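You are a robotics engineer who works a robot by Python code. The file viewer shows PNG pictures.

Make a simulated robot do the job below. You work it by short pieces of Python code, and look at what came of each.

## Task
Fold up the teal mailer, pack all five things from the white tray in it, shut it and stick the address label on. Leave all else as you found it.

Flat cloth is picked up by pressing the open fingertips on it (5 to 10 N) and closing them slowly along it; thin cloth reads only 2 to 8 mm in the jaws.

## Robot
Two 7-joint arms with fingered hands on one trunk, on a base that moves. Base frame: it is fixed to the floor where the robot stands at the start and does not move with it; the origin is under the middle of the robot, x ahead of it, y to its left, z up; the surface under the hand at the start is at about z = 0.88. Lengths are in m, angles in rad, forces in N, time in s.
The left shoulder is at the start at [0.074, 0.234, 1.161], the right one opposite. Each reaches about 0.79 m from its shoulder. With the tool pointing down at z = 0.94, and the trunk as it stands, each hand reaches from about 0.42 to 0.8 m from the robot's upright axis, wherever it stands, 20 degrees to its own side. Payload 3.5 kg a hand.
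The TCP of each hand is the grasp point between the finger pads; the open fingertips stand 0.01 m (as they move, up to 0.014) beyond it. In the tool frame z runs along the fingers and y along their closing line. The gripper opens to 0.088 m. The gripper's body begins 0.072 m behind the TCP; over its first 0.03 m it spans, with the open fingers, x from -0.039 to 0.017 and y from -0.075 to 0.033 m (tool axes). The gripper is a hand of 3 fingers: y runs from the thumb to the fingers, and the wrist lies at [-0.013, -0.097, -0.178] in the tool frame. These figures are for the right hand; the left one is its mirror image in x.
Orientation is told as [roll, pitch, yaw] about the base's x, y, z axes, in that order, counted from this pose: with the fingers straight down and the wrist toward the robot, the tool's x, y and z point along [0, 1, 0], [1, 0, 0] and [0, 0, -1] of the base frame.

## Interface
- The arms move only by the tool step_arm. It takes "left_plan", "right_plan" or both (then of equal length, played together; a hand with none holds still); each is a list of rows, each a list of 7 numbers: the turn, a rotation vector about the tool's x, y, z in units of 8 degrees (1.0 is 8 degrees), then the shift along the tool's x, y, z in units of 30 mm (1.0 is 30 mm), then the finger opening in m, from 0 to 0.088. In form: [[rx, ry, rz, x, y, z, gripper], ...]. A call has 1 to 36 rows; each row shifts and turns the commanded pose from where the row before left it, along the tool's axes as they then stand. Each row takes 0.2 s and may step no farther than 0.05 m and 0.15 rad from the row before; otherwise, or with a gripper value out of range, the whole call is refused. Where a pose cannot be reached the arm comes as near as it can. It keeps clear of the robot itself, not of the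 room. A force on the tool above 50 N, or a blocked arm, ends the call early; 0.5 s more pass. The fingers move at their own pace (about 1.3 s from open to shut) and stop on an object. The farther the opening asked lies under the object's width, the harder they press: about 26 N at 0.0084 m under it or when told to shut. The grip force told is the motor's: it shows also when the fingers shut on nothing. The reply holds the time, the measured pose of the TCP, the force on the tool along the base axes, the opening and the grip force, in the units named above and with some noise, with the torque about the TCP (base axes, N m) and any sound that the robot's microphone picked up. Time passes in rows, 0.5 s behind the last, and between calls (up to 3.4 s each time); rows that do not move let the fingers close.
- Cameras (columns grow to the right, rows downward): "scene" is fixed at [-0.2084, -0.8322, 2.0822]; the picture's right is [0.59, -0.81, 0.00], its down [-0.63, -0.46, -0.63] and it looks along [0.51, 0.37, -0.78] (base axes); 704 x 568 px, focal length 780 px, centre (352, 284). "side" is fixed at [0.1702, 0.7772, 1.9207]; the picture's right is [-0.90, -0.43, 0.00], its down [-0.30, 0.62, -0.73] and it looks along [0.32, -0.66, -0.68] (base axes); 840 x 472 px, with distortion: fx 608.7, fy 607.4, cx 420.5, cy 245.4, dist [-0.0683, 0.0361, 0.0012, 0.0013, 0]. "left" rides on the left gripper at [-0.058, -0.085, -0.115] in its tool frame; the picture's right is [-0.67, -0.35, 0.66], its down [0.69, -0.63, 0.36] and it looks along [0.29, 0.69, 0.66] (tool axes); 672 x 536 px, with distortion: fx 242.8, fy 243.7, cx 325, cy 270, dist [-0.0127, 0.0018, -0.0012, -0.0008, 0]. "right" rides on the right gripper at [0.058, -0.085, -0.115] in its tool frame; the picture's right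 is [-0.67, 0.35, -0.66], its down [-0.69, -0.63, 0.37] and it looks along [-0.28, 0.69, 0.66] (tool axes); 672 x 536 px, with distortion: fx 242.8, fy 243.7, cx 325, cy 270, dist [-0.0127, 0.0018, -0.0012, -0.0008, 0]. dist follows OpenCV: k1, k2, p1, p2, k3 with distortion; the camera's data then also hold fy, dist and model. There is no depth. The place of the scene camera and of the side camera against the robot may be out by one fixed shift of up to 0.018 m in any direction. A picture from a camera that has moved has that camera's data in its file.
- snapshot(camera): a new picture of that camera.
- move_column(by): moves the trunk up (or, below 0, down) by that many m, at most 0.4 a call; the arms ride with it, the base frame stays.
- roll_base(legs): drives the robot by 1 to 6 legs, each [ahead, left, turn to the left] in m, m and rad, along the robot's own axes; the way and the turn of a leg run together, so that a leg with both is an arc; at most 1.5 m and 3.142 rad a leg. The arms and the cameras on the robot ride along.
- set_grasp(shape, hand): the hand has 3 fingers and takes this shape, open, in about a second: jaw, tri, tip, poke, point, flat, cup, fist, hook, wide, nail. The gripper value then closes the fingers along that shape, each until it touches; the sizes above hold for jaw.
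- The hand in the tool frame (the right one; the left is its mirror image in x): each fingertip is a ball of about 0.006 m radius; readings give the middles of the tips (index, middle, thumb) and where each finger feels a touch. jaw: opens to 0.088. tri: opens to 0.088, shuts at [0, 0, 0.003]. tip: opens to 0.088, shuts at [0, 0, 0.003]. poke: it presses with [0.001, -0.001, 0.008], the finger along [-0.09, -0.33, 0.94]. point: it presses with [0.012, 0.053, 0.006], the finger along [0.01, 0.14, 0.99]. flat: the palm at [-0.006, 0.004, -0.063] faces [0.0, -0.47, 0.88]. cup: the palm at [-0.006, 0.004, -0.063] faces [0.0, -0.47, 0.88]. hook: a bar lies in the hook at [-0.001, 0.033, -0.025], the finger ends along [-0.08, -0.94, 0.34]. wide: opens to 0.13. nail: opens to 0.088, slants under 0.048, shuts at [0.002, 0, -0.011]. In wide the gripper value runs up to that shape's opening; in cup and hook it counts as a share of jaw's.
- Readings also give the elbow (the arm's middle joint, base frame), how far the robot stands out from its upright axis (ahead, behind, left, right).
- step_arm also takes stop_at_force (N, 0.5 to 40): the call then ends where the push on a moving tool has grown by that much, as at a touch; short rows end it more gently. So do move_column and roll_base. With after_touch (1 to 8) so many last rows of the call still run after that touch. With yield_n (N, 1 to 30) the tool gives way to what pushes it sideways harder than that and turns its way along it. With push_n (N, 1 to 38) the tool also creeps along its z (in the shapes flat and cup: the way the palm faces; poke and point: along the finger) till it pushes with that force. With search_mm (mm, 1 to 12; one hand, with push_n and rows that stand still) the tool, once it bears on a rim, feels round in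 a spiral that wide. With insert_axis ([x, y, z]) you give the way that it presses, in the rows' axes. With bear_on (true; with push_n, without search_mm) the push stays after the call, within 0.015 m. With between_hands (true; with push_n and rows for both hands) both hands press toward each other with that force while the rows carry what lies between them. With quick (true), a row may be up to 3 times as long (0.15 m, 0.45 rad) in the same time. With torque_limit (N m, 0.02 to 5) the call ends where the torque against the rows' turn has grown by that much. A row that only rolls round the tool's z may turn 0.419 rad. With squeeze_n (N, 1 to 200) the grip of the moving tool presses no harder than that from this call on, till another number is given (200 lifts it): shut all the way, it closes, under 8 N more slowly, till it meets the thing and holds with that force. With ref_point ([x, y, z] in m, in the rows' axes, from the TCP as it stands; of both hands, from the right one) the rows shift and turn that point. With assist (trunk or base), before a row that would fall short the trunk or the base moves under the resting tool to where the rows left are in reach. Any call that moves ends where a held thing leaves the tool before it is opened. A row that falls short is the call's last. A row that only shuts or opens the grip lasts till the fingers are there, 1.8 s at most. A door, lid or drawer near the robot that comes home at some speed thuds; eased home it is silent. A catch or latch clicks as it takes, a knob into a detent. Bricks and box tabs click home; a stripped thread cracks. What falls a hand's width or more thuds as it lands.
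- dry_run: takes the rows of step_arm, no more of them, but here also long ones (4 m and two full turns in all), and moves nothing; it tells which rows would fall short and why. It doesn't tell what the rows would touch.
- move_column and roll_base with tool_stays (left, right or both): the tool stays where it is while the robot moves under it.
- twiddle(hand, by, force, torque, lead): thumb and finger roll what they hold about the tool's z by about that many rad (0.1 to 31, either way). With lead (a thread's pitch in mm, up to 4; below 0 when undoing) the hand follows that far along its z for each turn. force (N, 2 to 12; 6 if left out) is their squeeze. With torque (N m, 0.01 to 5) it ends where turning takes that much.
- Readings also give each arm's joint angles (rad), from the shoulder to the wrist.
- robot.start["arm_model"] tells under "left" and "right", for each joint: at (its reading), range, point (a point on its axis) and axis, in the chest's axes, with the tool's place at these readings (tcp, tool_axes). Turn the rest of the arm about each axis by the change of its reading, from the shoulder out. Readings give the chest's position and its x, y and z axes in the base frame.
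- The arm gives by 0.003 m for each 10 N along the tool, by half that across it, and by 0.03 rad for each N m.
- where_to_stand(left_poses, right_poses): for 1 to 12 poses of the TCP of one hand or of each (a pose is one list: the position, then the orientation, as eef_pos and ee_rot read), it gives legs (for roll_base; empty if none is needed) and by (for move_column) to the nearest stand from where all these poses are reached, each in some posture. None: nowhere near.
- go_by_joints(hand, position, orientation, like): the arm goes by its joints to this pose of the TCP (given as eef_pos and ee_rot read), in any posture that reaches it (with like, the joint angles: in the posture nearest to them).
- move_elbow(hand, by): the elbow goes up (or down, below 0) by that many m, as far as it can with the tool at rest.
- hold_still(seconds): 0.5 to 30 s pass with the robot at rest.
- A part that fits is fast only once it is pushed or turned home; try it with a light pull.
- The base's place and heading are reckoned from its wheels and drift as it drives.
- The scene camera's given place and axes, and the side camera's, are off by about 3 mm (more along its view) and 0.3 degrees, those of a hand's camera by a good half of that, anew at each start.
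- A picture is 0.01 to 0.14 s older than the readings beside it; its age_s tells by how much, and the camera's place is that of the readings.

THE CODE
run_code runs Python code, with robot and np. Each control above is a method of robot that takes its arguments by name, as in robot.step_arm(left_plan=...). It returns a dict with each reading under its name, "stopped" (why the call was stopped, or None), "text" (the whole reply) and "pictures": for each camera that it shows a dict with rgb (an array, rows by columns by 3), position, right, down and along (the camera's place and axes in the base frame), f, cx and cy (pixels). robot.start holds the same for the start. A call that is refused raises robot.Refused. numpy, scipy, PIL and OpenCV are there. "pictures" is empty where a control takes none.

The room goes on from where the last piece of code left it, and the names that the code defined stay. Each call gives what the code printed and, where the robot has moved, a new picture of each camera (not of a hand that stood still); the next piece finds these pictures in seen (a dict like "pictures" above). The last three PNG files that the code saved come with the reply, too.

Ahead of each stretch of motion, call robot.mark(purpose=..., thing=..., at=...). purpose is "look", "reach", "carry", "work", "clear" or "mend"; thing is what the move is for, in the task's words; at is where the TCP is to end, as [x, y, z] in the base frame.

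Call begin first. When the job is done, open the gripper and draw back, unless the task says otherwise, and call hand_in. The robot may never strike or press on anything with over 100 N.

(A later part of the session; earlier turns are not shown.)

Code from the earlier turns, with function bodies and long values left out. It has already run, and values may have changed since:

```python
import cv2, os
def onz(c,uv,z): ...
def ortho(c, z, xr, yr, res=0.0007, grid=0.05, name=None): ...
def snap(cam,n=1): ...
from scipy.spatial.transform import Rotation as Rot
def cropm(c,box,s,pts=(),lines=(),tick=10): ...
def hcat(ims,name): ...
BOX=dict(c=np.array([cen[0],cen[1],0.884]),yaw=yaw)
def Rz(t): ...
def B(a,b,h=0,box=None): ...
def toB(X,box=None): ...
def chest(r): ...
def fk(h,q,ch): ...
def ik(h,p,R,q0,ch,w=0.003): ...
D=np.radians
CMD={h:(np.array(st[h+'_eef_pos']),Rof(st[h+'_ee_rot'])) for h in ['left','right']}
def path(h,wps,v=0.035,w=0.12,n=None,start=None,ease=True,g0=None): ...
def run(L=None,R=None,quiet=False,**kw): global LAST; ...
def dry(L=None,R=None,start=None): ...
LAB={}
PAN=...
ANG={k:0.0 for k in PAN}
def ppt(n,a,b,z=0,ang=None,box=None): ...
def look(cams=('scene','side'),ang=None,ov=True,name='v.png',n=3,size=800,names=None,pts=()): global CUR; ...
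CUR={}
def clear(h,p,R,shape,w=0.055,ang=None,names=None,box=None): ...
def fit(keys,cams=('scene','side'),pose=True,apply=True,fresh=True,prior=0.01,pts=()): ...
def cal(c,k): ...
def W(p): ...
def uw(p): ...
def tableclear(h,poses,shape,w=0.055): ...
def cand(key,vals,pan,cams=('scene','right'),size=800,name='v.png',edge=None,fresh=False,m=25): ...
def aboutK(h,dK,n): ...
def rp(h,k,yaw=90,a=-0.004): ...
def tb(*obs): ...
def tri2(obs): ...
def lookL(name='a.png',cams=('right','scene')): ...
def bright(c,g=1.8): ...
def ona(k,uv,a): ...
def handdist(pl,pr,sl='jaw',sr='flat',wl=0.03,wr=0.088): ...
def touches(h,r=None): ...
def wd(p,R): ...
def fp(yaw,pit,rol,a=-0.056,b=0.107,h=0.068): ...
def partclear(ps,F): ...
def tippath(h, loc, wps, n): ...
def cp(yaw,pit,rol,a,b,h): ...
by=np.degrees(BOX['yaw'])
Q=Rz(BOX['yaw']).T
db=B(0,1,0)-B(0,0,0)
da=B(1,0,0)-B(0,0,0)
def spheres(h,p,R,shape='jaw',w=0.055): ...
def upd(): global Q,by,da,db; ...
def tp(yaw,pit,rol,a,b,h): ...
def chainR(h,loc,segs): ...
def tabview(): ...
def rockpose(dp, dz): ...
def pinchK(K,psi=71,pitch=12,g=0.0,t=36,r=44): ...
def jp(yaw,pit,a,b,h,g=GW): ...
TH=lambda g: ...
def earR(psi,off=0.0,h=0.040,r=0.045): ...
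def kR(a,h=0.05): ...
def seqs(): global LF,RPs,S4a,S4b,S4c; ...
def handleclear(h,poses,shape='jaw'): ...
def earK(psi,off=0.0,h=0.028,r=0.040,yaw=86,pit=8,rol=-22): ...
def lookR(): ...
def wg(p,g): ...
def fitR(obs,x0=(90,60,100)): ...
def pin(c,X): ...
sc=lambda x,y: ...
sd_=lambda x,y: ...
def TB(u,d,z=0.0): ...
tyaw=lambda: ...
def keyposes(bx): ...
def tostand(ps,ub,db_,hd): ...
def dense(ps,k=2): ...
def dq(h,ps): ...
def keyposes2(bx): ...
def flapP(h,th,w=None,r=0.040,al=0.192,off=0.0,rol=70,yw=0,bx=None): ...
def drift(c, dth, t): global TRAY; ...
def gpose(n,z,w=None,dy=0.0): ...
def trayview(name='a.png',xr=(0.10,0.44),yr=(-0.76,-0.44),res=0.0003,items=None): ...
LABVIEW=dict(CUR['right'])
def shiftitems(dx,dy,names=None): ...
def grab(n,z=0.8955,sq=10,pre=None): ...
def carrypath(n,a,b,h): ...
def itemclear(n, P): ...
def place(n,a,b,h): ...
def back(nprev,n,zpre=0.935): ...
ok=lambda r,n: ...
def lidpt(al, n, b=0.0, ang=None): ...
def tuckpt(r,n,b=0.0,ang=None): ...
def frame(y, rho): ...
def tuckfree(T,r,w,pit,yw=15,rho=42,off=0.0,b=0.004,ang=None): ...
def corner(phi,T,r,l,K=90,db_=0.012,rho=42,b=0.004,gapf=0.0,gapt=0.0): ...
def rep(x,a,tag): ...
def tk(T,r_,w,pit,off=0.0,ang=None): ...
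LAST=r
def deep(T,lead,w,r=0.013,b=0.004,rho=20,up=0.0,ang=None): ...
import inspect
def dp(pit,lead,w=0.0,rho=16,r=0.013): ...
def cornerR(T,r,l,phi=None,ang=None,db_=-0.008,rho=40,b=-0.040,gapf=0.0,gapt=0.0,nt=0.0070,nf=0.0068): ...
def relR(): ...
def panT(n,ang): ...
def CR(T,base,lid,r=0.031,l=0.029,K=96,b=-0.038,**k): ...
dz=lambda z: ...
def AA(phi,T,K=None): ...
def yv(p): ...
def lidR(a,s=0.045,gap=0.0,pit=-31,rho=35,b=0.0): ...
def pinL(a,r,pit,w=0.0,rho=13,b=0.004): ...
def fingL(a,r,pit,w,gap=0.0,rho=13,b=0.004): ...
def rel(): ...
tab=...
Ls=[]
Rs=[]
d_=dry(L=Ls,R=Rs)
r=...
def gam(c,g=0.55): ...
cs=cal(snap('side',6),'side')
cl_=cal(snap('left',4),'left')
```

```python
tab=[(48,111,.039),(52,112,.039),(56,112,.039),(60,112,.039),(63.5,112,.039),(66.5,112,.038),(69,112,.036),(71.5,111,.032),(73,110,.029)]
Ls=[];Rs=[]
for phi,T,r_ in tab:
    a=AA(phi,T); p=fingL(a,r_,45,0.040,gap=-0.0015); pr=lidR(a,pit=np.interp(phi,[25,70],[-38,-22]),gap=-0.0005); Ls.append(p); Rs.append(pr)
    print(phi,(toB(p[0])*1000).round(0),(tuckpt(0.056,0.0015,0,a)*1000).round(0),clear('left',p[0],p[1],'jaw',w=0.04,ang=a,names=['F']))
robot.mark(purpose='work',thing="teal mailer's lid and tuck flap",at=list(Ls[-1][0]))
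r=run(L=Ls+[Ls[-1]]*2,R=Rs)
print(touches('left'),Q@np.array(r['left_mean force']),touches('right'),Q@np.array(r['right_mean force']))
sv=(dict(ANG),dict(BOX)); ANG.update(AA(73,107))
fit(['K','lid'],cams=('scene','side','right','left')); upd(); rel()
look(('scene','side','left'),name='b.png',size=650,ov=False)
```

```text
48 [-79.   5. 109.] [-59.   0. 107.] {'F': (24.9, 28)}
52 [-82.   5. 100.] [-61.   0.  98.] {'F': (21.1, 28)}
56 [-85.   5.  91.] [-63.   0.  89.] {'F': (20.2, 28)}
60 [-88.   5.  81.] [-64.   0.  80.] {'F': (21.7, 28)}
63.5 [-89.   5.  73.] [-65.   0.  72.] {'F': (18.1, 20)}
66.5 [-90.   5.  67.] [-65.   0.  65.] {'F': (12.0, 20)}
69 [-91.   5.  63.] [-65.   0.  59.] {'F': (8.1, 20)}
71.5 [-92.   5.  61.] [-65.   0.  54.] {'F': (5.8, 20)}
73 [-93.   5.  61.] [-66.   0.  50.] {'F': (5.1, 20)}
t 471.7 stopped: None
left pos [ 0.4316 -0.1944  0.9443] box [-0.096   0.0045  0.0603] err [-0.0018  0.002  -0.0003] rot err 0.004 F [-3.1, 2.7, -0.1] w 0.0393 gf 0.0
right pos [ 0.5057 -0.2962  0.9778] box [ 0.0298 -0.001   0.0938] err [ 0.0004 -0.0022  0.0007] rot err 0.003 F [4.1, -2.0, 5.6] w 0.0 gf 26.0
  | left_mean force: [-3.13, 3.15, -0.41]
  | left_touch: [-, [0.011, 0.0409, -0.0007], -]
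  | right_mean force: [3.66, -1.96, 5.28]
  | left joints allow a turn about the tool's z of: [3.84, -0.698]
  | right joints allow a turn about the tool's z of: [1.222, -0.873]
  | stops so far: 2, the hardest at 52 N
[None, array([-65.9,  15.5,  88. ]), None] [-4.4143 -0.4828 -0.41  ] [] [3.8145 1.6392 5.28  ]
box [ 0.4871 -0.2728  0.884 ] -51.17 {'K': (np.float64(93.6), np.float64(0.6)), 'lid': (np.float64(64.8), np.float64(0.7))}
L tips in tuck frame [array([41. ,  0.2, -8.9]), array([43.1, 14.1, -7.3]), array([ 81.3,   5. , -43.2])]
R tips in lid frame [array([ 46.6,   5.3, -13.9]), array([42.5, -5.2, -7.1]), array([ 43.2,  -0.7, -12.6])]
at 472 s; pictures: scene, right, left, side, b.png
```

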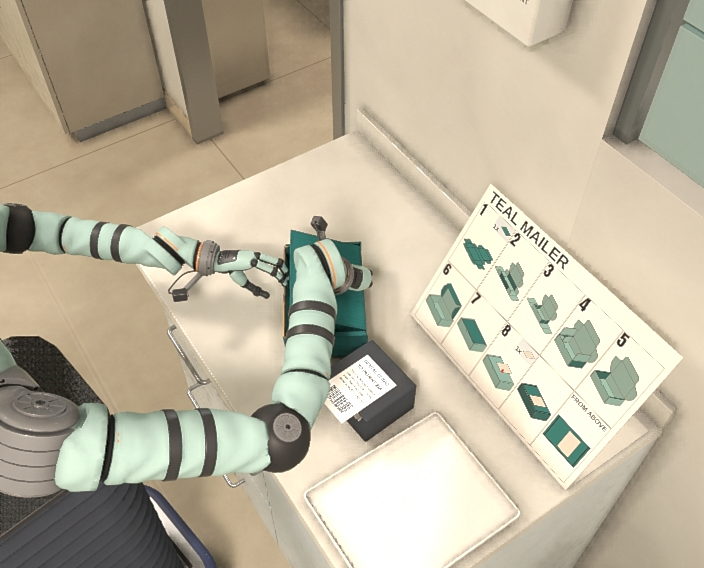

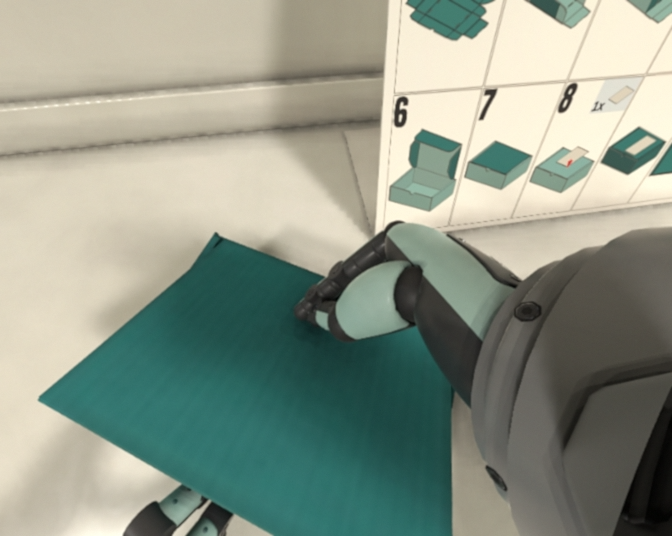

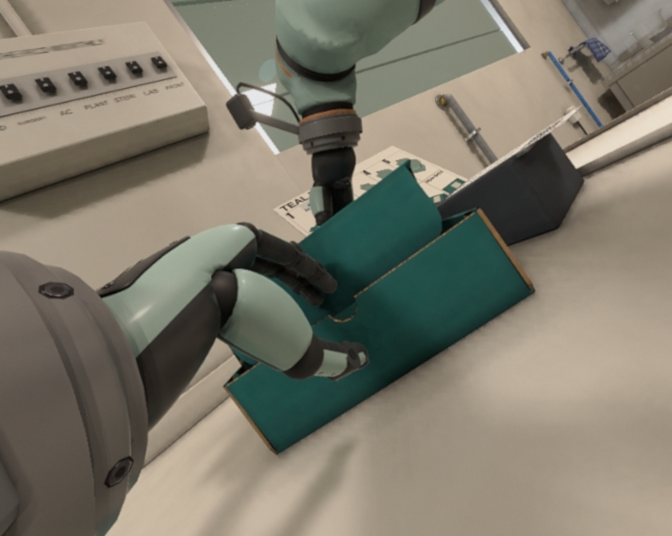

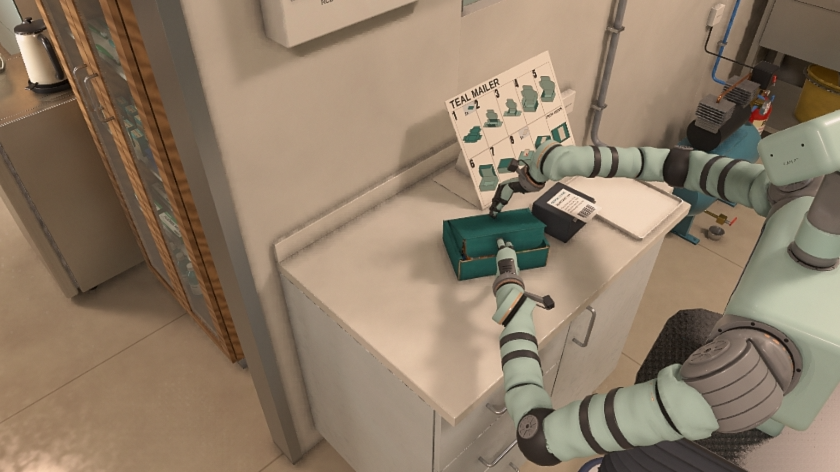

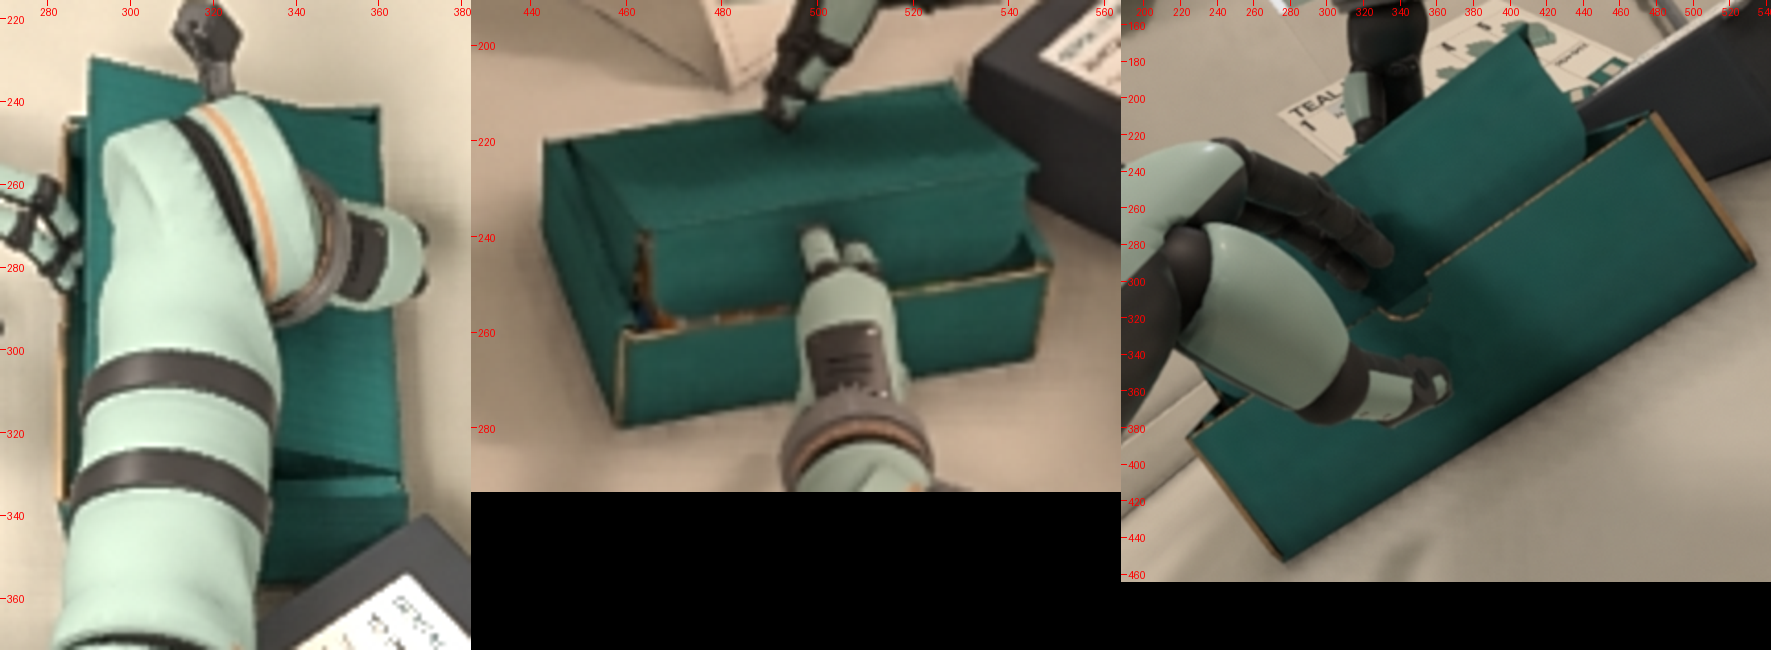

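```python
BOX.update(sv[1]); ANG['K']=sv[0]['K']; upd()
pL,RL=CMD['left']
phis=[75.5,78,80.5,83,85.5,88,90.5,93,95,96]
Rs=[lidR(AA(ph,100),pit=-22,gap=-0.0005) for ph in phis]
Lend=(pL-0.022*da+dz(0.034),frame(yv(36),13),0.040)
Ls=[(pL,RL,0.04),(pL-0.001*da,RL,0.04),(pL-0.003*da,RL,0.04),(pL-0.007*da+dz(0.001),RL,0.04),(pL-0.012*da+dz(0.003),RL,0.04)]
Ls+=path('left',[Lend],start=Ls[-1][:2],g0=0.04,n=5)
for p,ph in zip(Ls,phis): print(ph,clear('left',p[0],p[1],'jaw',w=0.04,ang=AA(ph-5,min(112,180-(ph-5)+(6 if ph<82 else -3))),names=['F','tuck','lid']))
robot.mark(purpose='work',thing="teal mailer's lid",at=list(Rs[-1][0]))
r=run(L=Ls,R=Rs+[Rs[-1]]*2)
print(touches('left'),Q@np.array(r['left_mean force']),touches('right'),Q@np.array(r['right_mean force']))
sv=(dict(ANG),dict(BOX)); ANG.update(AA(88,90))
fit(['K','lid'],cams=('scene','side','right','left')); upd(); rel()
look(('scene','side','left'),name='b.png',size=650,ov=False)
```

```text
75.5 {'F': (5.1, 20), 'tuck': (-0.1, 20), 'lid': (12.7, 18)}
78 {'F': (4.8, 20), 'tuck': (0.1, 20), 'lid': (9.0, 18)}
80.5 {'F': (4.6, 20), 'tuck': (0.3, 20), 'lid': (8.0, 18)}
83 {'F': (6.2, 20), 'tuck': (-0.6, 20), 'lid': (6.7, 19)}
85.5 {'F': (10.0, 20), 'tuck': (3.7, 20), 'lid': (7.8, 20)}
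88 {'F': (13.0, 20), 'tuck': (4.1, 20), 'lid': (4.2, 20)}
90.5 {'F': (19.6, 20), 'tuck': (9.9, 20), 'lid': (9.9, 20)}
93 {'F': (28.4, 20), 'tuck': (22.8, 20), 'lid': (22.8, 20)}
95 {'F': (35.1, 20), 'tuck': (33.7, 20), 'lid': (33.7, 20)}
96 {'F': (38.2, 20), 'tuck': (39.0, 20), 'lid': (39.0, 20)}
t 474.8 stopped: None
left pos [ 0.4193 -0.1789  0.9797] box [-0.1158  0.0046  0.0957] err [-0.0004  0.0003  0.0011] rot err 0.002 F [0.3, -0.6, 1.0] w 0.0392 gf 0.0
right pos [ 0.4998 -0.2886  0.9603] box [ 0.0202 -0.0009  0.0763] err [-0.0006 -0.0007 -0.0005] rot err 0.005 F [0.0, -0.7, 4.1] w 0.0 gf 25.9
  | left_mean force: [-0.18, 0.24, -0.18]
  | right_mean force: [0.52, -1.27, 4.26]
  | left joints allow a turn about the tool's z of: [3.84, -1.047]
  | right joints allow a turn about the tool's z of: [1.222, -0.873]
  | stops so far: 2, the hardest at 52 N
[] [-0.2999  0.0089 -0.18  ] [] [ 1.3171 -0.3854  4.26  ]
box [ 0.4873 -0.2721  0.884 ] -50.8 {'K': (np.float64(95.4), np.float64(0.9)), 'lid': (np.float64(85.6), np.float64(1.0))}
L tips in tuck frame [array([-46.1,   0.3, -16.4]), array([-43.6,  14.2, -15.2]), array([-15.9,   5.5, -59.9])]
R tips in lid frame [array([ 45. ,   4.8, -13.5]), array([43.9, -5.8, -5.6]), array([ 42.4,  -1.2, -11. ])]
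at 475 s; pictures: scene, right, left, side, b.png
```

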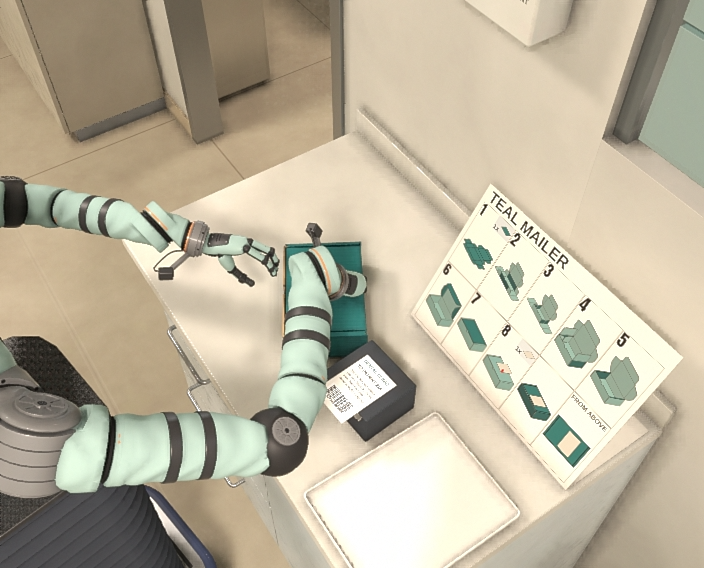

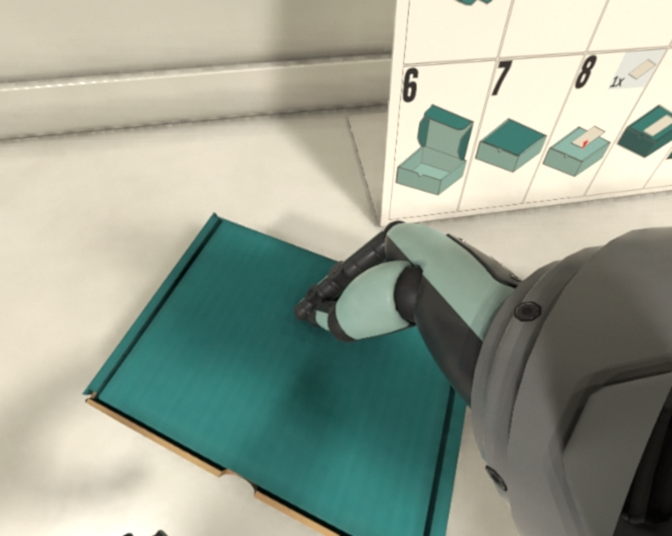

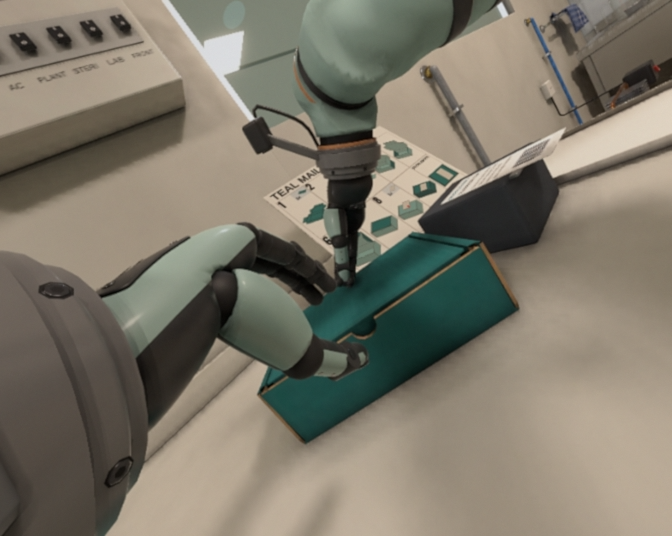

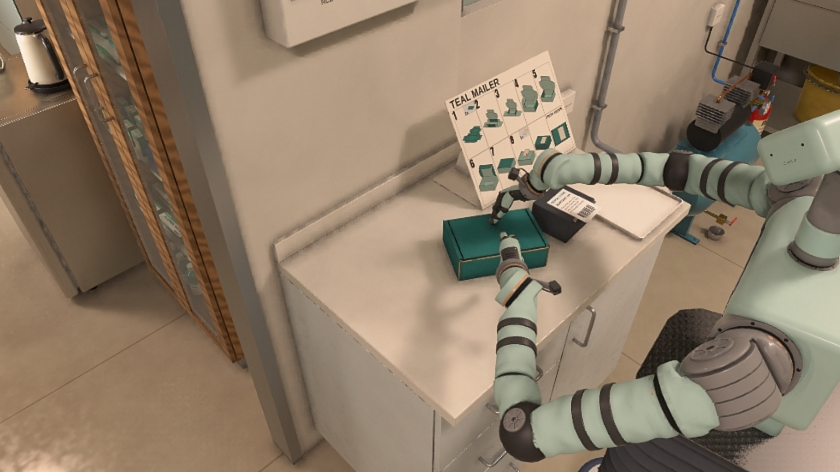

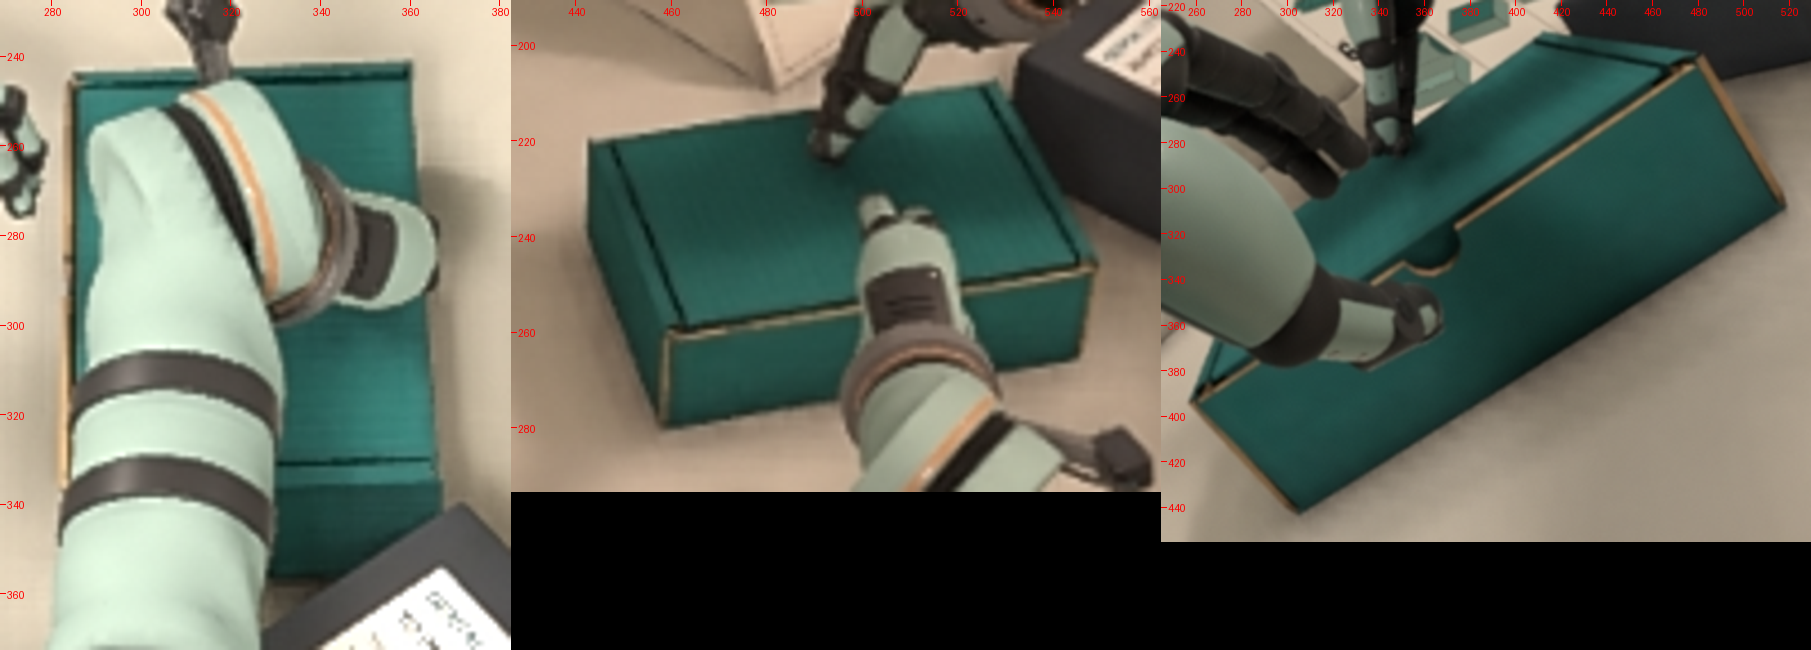

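```python
cl_=cal(snap('left',4),'left'); cs=cal(snap('side',6),'side'); cc=cal(snap('scene',6),'scene')
Lb=[np.array([W(np.r_[LAB[k][:2],0.957]) for k in ('BL','BR','FR','FL','BL')])]
print(Lb[0].round(4),[np.round(uw(p),3) for p in Lb[0][:4]],tyaw())
hcat([cropm(gam(cl_,0.7),(400,110,590,270),4.5,tick=20),cropm(cs,(525,170,615,250),9,lines=Lb,tick=20)],'a.png')
hcat([cropm(cc,(305,330,425,450),7,lines=Lb,tick=20),cropm(LABVIEW,(0,0,672,536),1.5,tick=50)],'b.png')
```

```text
[[ 0.4097 -0.4197  0.957 ]
 [ 0.3894 -0.4929  0.957 ]
 [ 0.2782 -0.4622  0.957 ]
 [ 0.2998 -0.3893  0.957 ]
 [ 0.4097 -0.4197  0.957 ]] [array([0.561, 0.223]), array([0.637, 0.229]), array([0.645, 0.114]), array([0.569, 0.11 ])] -19.612000636181925
at 475 s; pictures: a.png, b.png
```

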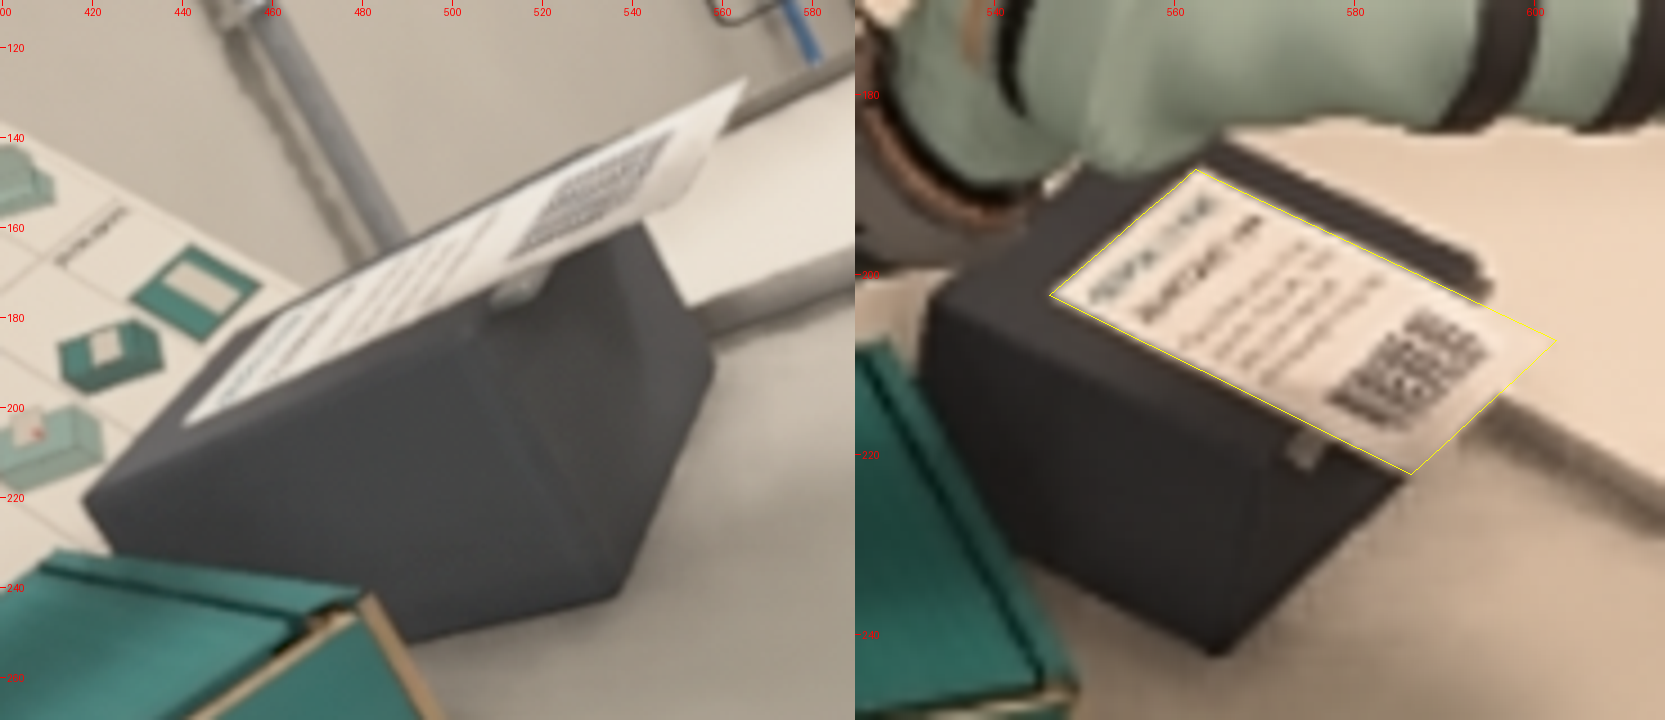

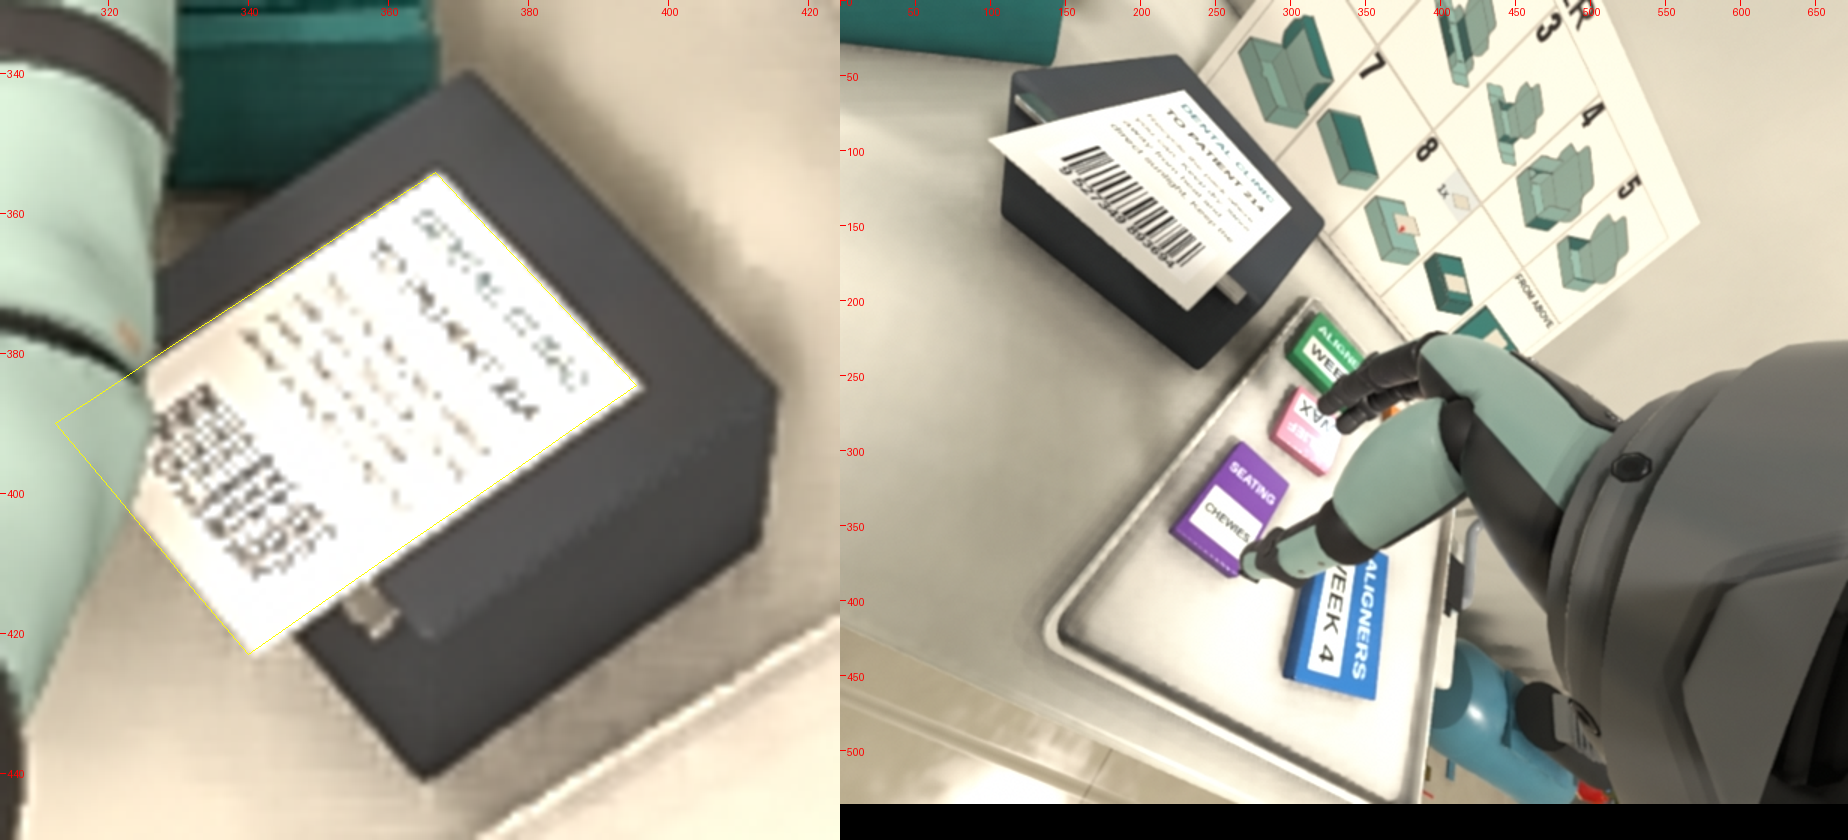

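```python
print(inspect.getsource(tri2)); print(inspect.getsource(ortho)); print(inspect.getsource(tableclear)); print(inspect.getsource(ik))
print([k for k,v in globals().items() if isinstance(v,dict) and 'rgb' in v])
hcat([cropm(cc,(480,360,610,490),7,tick=20),cropm(gam(cl_,0.8),(370,130,480,240),8,tick=20)],'a.png')
```

```text
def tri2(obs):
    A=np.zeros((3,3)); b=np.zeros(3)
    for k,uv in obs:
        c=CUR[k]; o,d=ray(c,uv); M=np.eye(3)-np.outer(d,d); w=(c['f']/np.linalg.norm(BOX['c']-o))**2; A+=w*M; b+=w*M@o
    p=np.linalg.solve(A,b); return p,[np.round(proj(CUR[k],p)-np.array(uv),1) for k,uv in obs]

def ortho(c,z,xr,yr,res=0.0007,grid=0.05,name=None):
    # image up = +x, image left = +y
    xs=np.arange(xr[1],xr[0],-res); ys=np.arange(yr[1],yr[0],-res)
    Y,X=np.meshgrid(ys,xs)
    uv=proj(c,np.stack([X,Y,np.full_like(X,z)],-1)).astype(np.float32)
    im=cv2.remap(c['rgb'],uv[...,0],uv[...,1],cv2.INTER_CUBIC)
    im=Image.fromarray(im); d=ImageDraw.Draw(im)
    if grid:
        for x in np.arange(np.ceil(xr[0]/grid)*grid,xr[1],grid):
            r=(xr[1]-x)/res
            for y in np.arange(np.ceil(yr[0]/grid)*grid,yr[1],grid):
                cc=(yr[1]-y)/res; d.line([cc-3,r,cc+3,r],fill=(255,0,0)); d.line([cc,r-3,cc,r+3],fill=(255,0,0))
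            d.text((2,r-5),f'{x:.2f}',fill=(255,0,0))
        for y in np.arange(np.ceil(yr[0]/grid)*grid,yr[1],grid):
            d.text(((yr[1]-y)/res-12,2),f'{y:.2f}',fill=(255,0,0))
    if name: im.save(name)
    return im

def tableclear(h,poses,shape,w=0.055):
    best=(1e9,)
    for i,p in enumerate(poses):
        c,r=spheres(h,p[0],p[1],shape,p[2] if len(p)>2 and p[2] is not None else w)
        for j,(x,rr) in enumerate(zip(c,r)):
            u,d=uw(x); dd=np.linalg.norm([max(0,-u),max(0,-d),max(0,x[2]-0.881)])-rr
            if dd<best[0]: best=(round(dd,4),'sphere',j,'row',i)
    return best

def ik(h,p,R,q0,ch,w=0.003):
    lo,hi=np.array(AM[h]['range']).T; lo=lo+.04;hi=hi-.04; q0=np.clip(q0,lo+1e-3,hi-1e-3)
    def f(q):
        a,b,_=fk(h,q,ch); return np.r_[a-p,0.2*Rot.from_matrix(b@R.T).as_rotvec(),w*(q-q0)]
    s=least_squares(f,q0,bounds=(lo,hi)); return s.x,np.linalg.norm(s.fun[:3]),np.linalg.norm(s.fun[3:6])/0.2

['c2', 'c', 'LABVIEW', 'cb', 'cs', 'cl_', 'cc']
at 475 s; pictures: a.png
```

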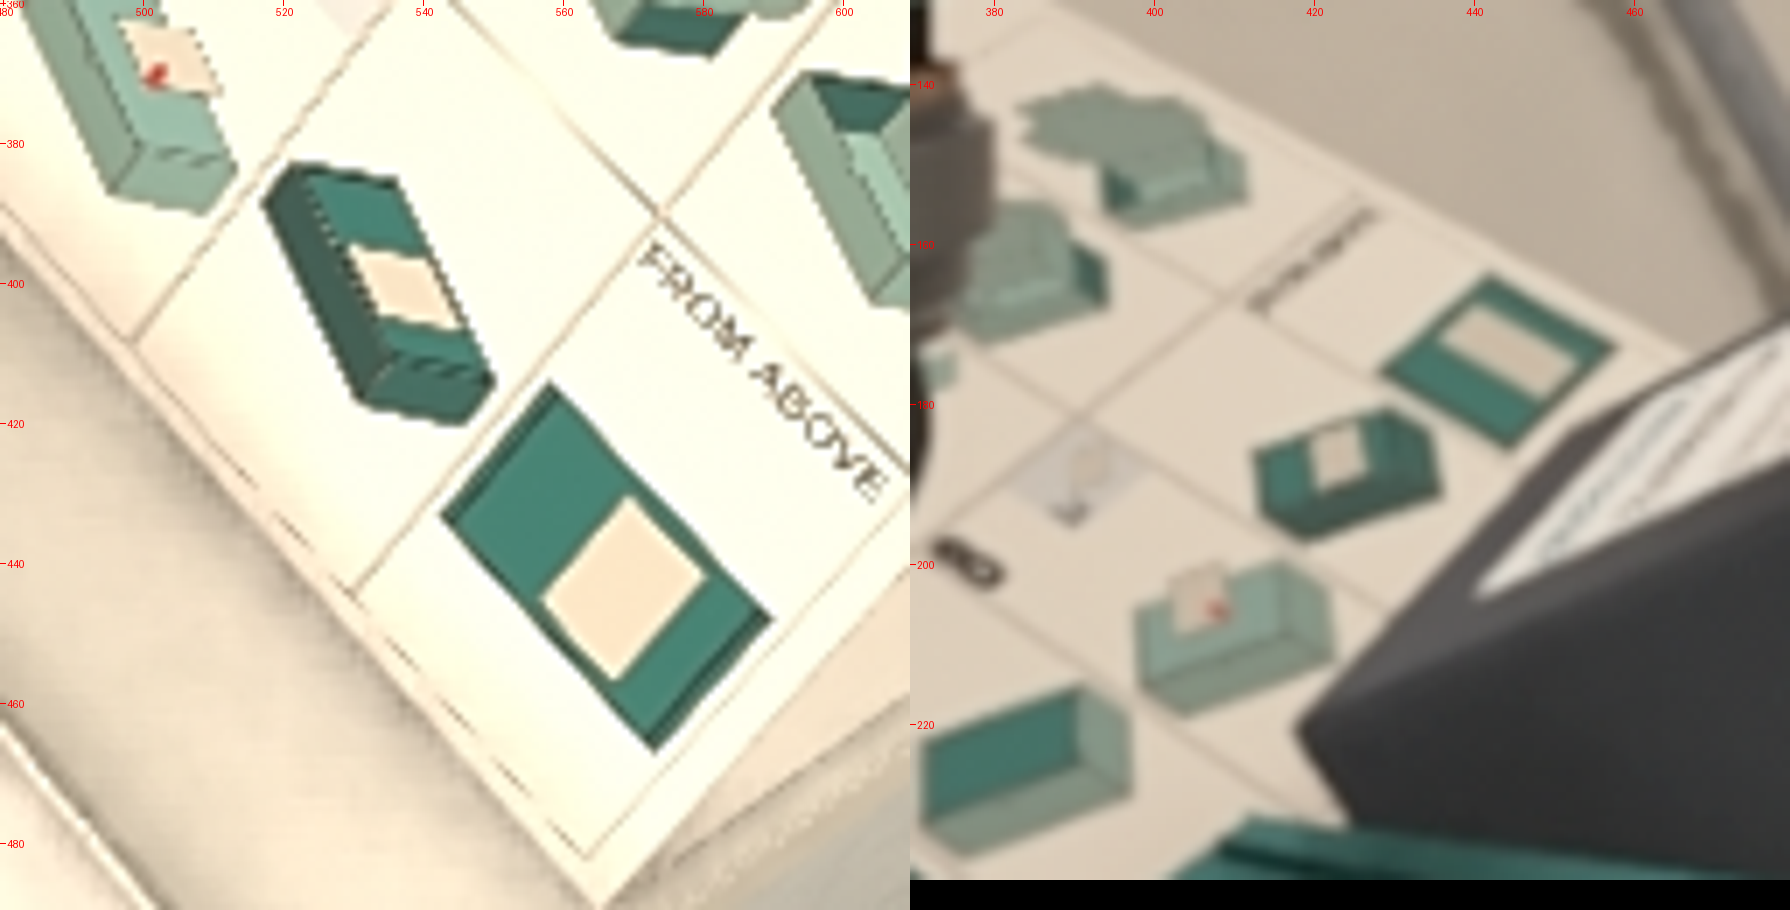

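```python
H=cv2.getPerspectiveTransform(np.float32([(550,381),(774,620),(655,752),(440,515)]),np.float32([(74,111),(74,-111),(-74,-111),(-74,111)]))
lb=cv2.perspectiveTransform(np.float32([[(628,494),(706,577),(616,682),(540,598)]]),H)[0]; print(lb.round(0),lb.mean(0))
CUR['scene']=cc; CUR['side']=cs; CUR['left']=cl_
for nm,obs in {'BL':[('scene',(366.7,354.2)),('side',(546.2,202.3)),('left',(439.8,203.8))],'FR':[('scene',(340.3,423.2)),('side',(602.5,207.3)),('left',(564.8,126.3))],'BR':[('scene',(396,384.7)),('side',(562.3,188.3))],'barL':[('side',(574.5,221)),('left',(510.5,176.5))]}.items():
    p,e=tri2(obs); print(nm,p.round(4),e)
LC=Lb[0][:4].mean(0); ax=(Lb[0][0]+Lb[0][1]-Lb[0][2]-Lb[0][3]); ax/=np.linalg.norm(ax); ay=np.cross([0,0,1],ax); lyaw=np.degrees(np.arctan2(ax[1],ax[0])); print(LC,lyaw)
def tol(p): return (np.array([(p-LC)@ax,(p-LC)@ay,p[2]])*1000).round(1)
for nm,c_,uv,z in [('barR front',cc,(358.5,420.8),0.954),('barR rear',cc,(361.5,417.5),0.954),('top FR',cc,(365.5,420),0.956),('bot FR',cc,(365.5,441),0.881),('top BR',cc,(415.5,385),0.956),('top BL',cc,(371.5,339.5),0.956),('barL',cs,(574.5,221.5),0.954),('bot FL',cs,(564.5,242.5),0.881),('FL',cs,(586.2,222.2),0.957)]: print(nm,tol(onz(c_,uv,z)))
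ch=chest(LAST)
def RU(yaw,psi):
    z=np.array([np.cos(D(yaw+psi)),np.sin(D(yaw+psi)),0]); y=np.array([0,0,-1.0]); return np.c_[np.cross(y,z),y,z]
for psi in (0,20,40,60):
    Pg=LC-0.044*ax; Rg=RU(lyaw,psi)
    Rp=Rot.from_rotvec(db*D(20)).as_matrix()@RU(by,psi); Pp=B(0.057-0.101*np.cos(D(20)),-0.02,0.069+0.101*np.sin(D(20)))
    for q0 in ([0.3,0.6,-0.3,2.0,0.7,-0.7,-1.2],[0.3,0.6,-0.3,2.0,-0.7,-1.2,0.0],[0.3,0.6,-0.3,2.0,-2,1.2,1.0],[0.3,0.3,0.3,2.0,0.0,-1.2,-1.5]):
        q,e,er=ik('right',Pg,Rg,np.array(q0),ch); q2,e2,er2=ik('right',Pp,Rp,q,ch)
        print(psi,round(e,3),q.round(2),fk('right',q,ch)[2][3].round(2),'|',round(e2,3),q2.round(2),fk('right',q2,ch)[2][3].round(2))
```

```text
[[ 57.  19.]
 [ 57. -58.]
 [-58. -59.]
 [-58.  19.]] [ -0.4926 -20.0552]
BL [ 0.4082 -0.4203  0.9584] [array([-0.2,  0.2]), array([ 0.6, -0.4]), array([-0.3,  0.3])]
FR [ 0.2789 -0.463   0.9577] [array([ 0.3, -0.5]), array([-0.2, -0.4]), array([ 0.8, -0.1])]
BR [ 0.3898 -0.4937  0.9565] [array([-0. ,  0.1]), array([-0.1, -0.1])]
barL [ 0.3296 -0.3804  0.9579] [array([-1.2, -0.4]), array([ 0.9, -0.4])]
[ 0.3443 -0.441   0.957 ] -15.441202913334784
barR front [-31.3 -51.8 954. ]
barR rear [-23.8 -50.2 954. ]
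top FR [-22.3 -58.5 956. ]
bot FR [-20.5 -57.8 881. ]
top BR [ 83.2 -58.6 956. ]
top BL [ 83.2  56.9 956. ]
barL [-32.3  51.2 954. ]
bot FL [-20.7  55.9 881. ]
FL [-56.3  38.1 957. ]
0 0.0 [ 0.11  1.04 -0.53  2.26  0.42 -1.3  -1.62] [-0.1  -0.53  1.07] | 0.0 [ 0.79 -0.17 -0.22  1.41  0.39 -2.33 -1.26] [ 0.13 -0.23  1.02]
0 0.0 [ 0.42  1.28 -0.95  2.28  0.36 -1.29 -1.24] [-0.06 -0.57  1.14] | 0.0 [ 0.85  0.02 -0.45  1.41  0.78 -2.45 -0.96] [ 0.14 -0.28  1.03]
0 0.02 [-0.1   0.89 -0.1   2.18 -2.82  1.04  0.25] [-0.15 -0.51  1.04] | 0.0 [ 1.44  0.49 -1.44  1.44 -2.82  1.92  1.37] [ 0.21 -0.37  1.2 ]
0 0.0 [-0.05  0.7  -0.24  2.25  0.46 -1.33 -2.03] [-0.13 -0.47  1.  ] | 0.0 [ 0.77 -0.29 -0.08  1.41  0.14 -2.21 -1.46] [ 0.12 -0.2   1.02]
20 0.0 [ 0.11  1.33 -0.6   2.2   0.41 -0.71 -1.89] [-0.11 -0.57  1.15] | 0.0 [ 0.71  0.16 -0.47  1.69  0.77 -2.17 -1.35] [ 0.11 -0.33  1.01]
20 0.0 [ 0.58  1.52 -1.2   2.22  0.06 -0.69 -1.35] [-0.06 -0.58  1.21] | 0.0 [ 1.23  0.65 -1.25  1.71  1.24 -1.76 -0.85] [ 0.18 -0.43  1.17]
20 0.0 [-0.12  0.85 -0.12  2.18 -2.82  0.96  0.04] [-0.16 -0.5   1.03] | 0.0 [ 1.38  0.68 -1.44  1.71 -2.82  1.62  1.38] [ 0.19 -0.43  1.21]
20 0.0 [-0.03  1.17 -0.38  2.19  0.59 -0.78 -2.18] [-0.13 -0.55  1.1 ] | 0.0 [ 0.64 -0.05 -0.27  1.68  0.51 -2.13 -1.62] [ 0.1  -0.27  0.99]
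40 0.0 [ 0.49  1.57 -1.08  2.05  0.2  -0.1  -1.99] [-0.08 -0.58  1.22] | 0.0 [ 1.12  0.82 -1.2   1.86  1.04 -1.36 -1.25] [ 0.14 -0.48  1.16]
40 0.0 [ 0.11  1.42 -0.57  2.03 -2.03  0.3  -0.08] [-0.11 -0.58  1.17] | 0.0 [ 1.2   0.84 -1.31  1.86 -2.82  1.3   1.21] [ 0.14 -0.48  1.18]
40 0.0 [ 0.21  1.48 -0.72  2.04 -2.16  0.21  0.14] [-0.1  -0.58  1.19] | 0.0 [ 1.21  0.84 -1.31  1.86 -2.82  1.3   1.22] [ 0.14 -0.48  1.18]
40 0.0 [ 0.51  1.58 -1.11  2.05  0.1  -0.1  -1.88] [-0.08 -0.58  1.23] | 0.0 [ 1.15  0.83 -1.24  1.86  1.04 -1.34 -1.23] [ 0.14 -0.48  1.17]
60 0.0 [ 0.53  1.54 -1.06  1.82 -0.56  0.47 -1.71] [-0.07 -0.58  1.22] | 0.0 [ 1.33  1.01 -1.57  1.88  0.87 -0.68 -1.51] [ 0.13 -0.5   1.23]
60 0.0 [ 0.22  1.4  -0.6   1.8  -1.06  0.62 -1.39] [-0.09 -0.58  1.17] | 0.0 [ 0.64  0.66 -0.59  1.85 -2.79  1.3   0.33] [ 0.07 -0.46  1.04]
60 0.0 [ 0.01  0.98 -0.06  1.79 -1.75  1.13 -1.28] [-0.12 -0.53  1.06] | 0.0 [ 0.61  0.61 -0.54  1.85 -2.82  1.35  0.26] [ 0.06 -0.45  1.03]
60 0.0 [ 0.34  1.48 -0.8   1.81 -0.84  0.54 -1.52] [-0.08 -0.58  1.19] | 0.0 [ 0.68  0.7  -0.65  1.85 -2.75  1.25  0.4 ] [ 0.07 -0.47  1.06]
at 475 s; pictures: none, as the robot has not moved
```

```python
pR,RR=CMD['right']
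robot.mark(purpose='clear',thing="teal mailer's lid",at=list(pR+dz(0.016)))
r=run(R=[(pR+dz(z_),RR,0.0) for z_ in (0.002,0.005,0.010,0.016)])
fit(['K','lid','F'],cams=('scene','side','right','left')); upd(); rel(); print(lidpt(0.278,0.0015),lidpt(0.138,0.0015))
cl_=cal(snap('left',4),'left')
hcat([cropm(gam(cl_,0.7),(240,210,530,450),3.5,tick=20),cropm(gam(cal(snap('side',4),'side'),0.7),(435,195,560,290),7,tick=20)],'a.png')
```

```text
t 476.7 stopped: None
left pos [ 0.4193 -0.1789  0.9798] box [-0.1152  0.0062  0.0958] err [-0.0004  0.0003  0.0012] rot err 0.002 F [0.3, -0.3, -0.3] w 0.0392 gf 0.1
right pos [ 0.4986 -0.287   0.9744] box [ 0.0187 -0.0007  0.0904] err [-0.0018  0.0009 -0.0024] rot err 0.006 F [-0.2, -0.3, 0.9] w 0.0 gf 25.8
  | right joints allow a turn about the tool's z of: [1.222, -0.873]
  | stops so far: 2, the hardest at 52 N
box [ 0.4868 -0.2721  0.884 ] -50.56 {'K': (np.float64(94.6), np.float64(1.1)), 'lid': (np.float64(84.2), np.float64(0.9)), 'F': (np.float64(86.8), np.float64(1.6))}
L tips in tuck frame [array([-40. ,   1.1, -18.7]), array([-37.6,  15. , -17.4]), array([ -8.2,   6.5, -61. ])]
R tips in lid frame [array([ 48.4,   5.2, -25.7]), array([ 47. ,  -5.4, -17.9]), array([ 45.8,  -0.8, -23.3])]
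[-0.0743  0.      0.0699] [0.0657 0.     0.0668]
at 477 s; pictures: scene, right, side, a.png
```

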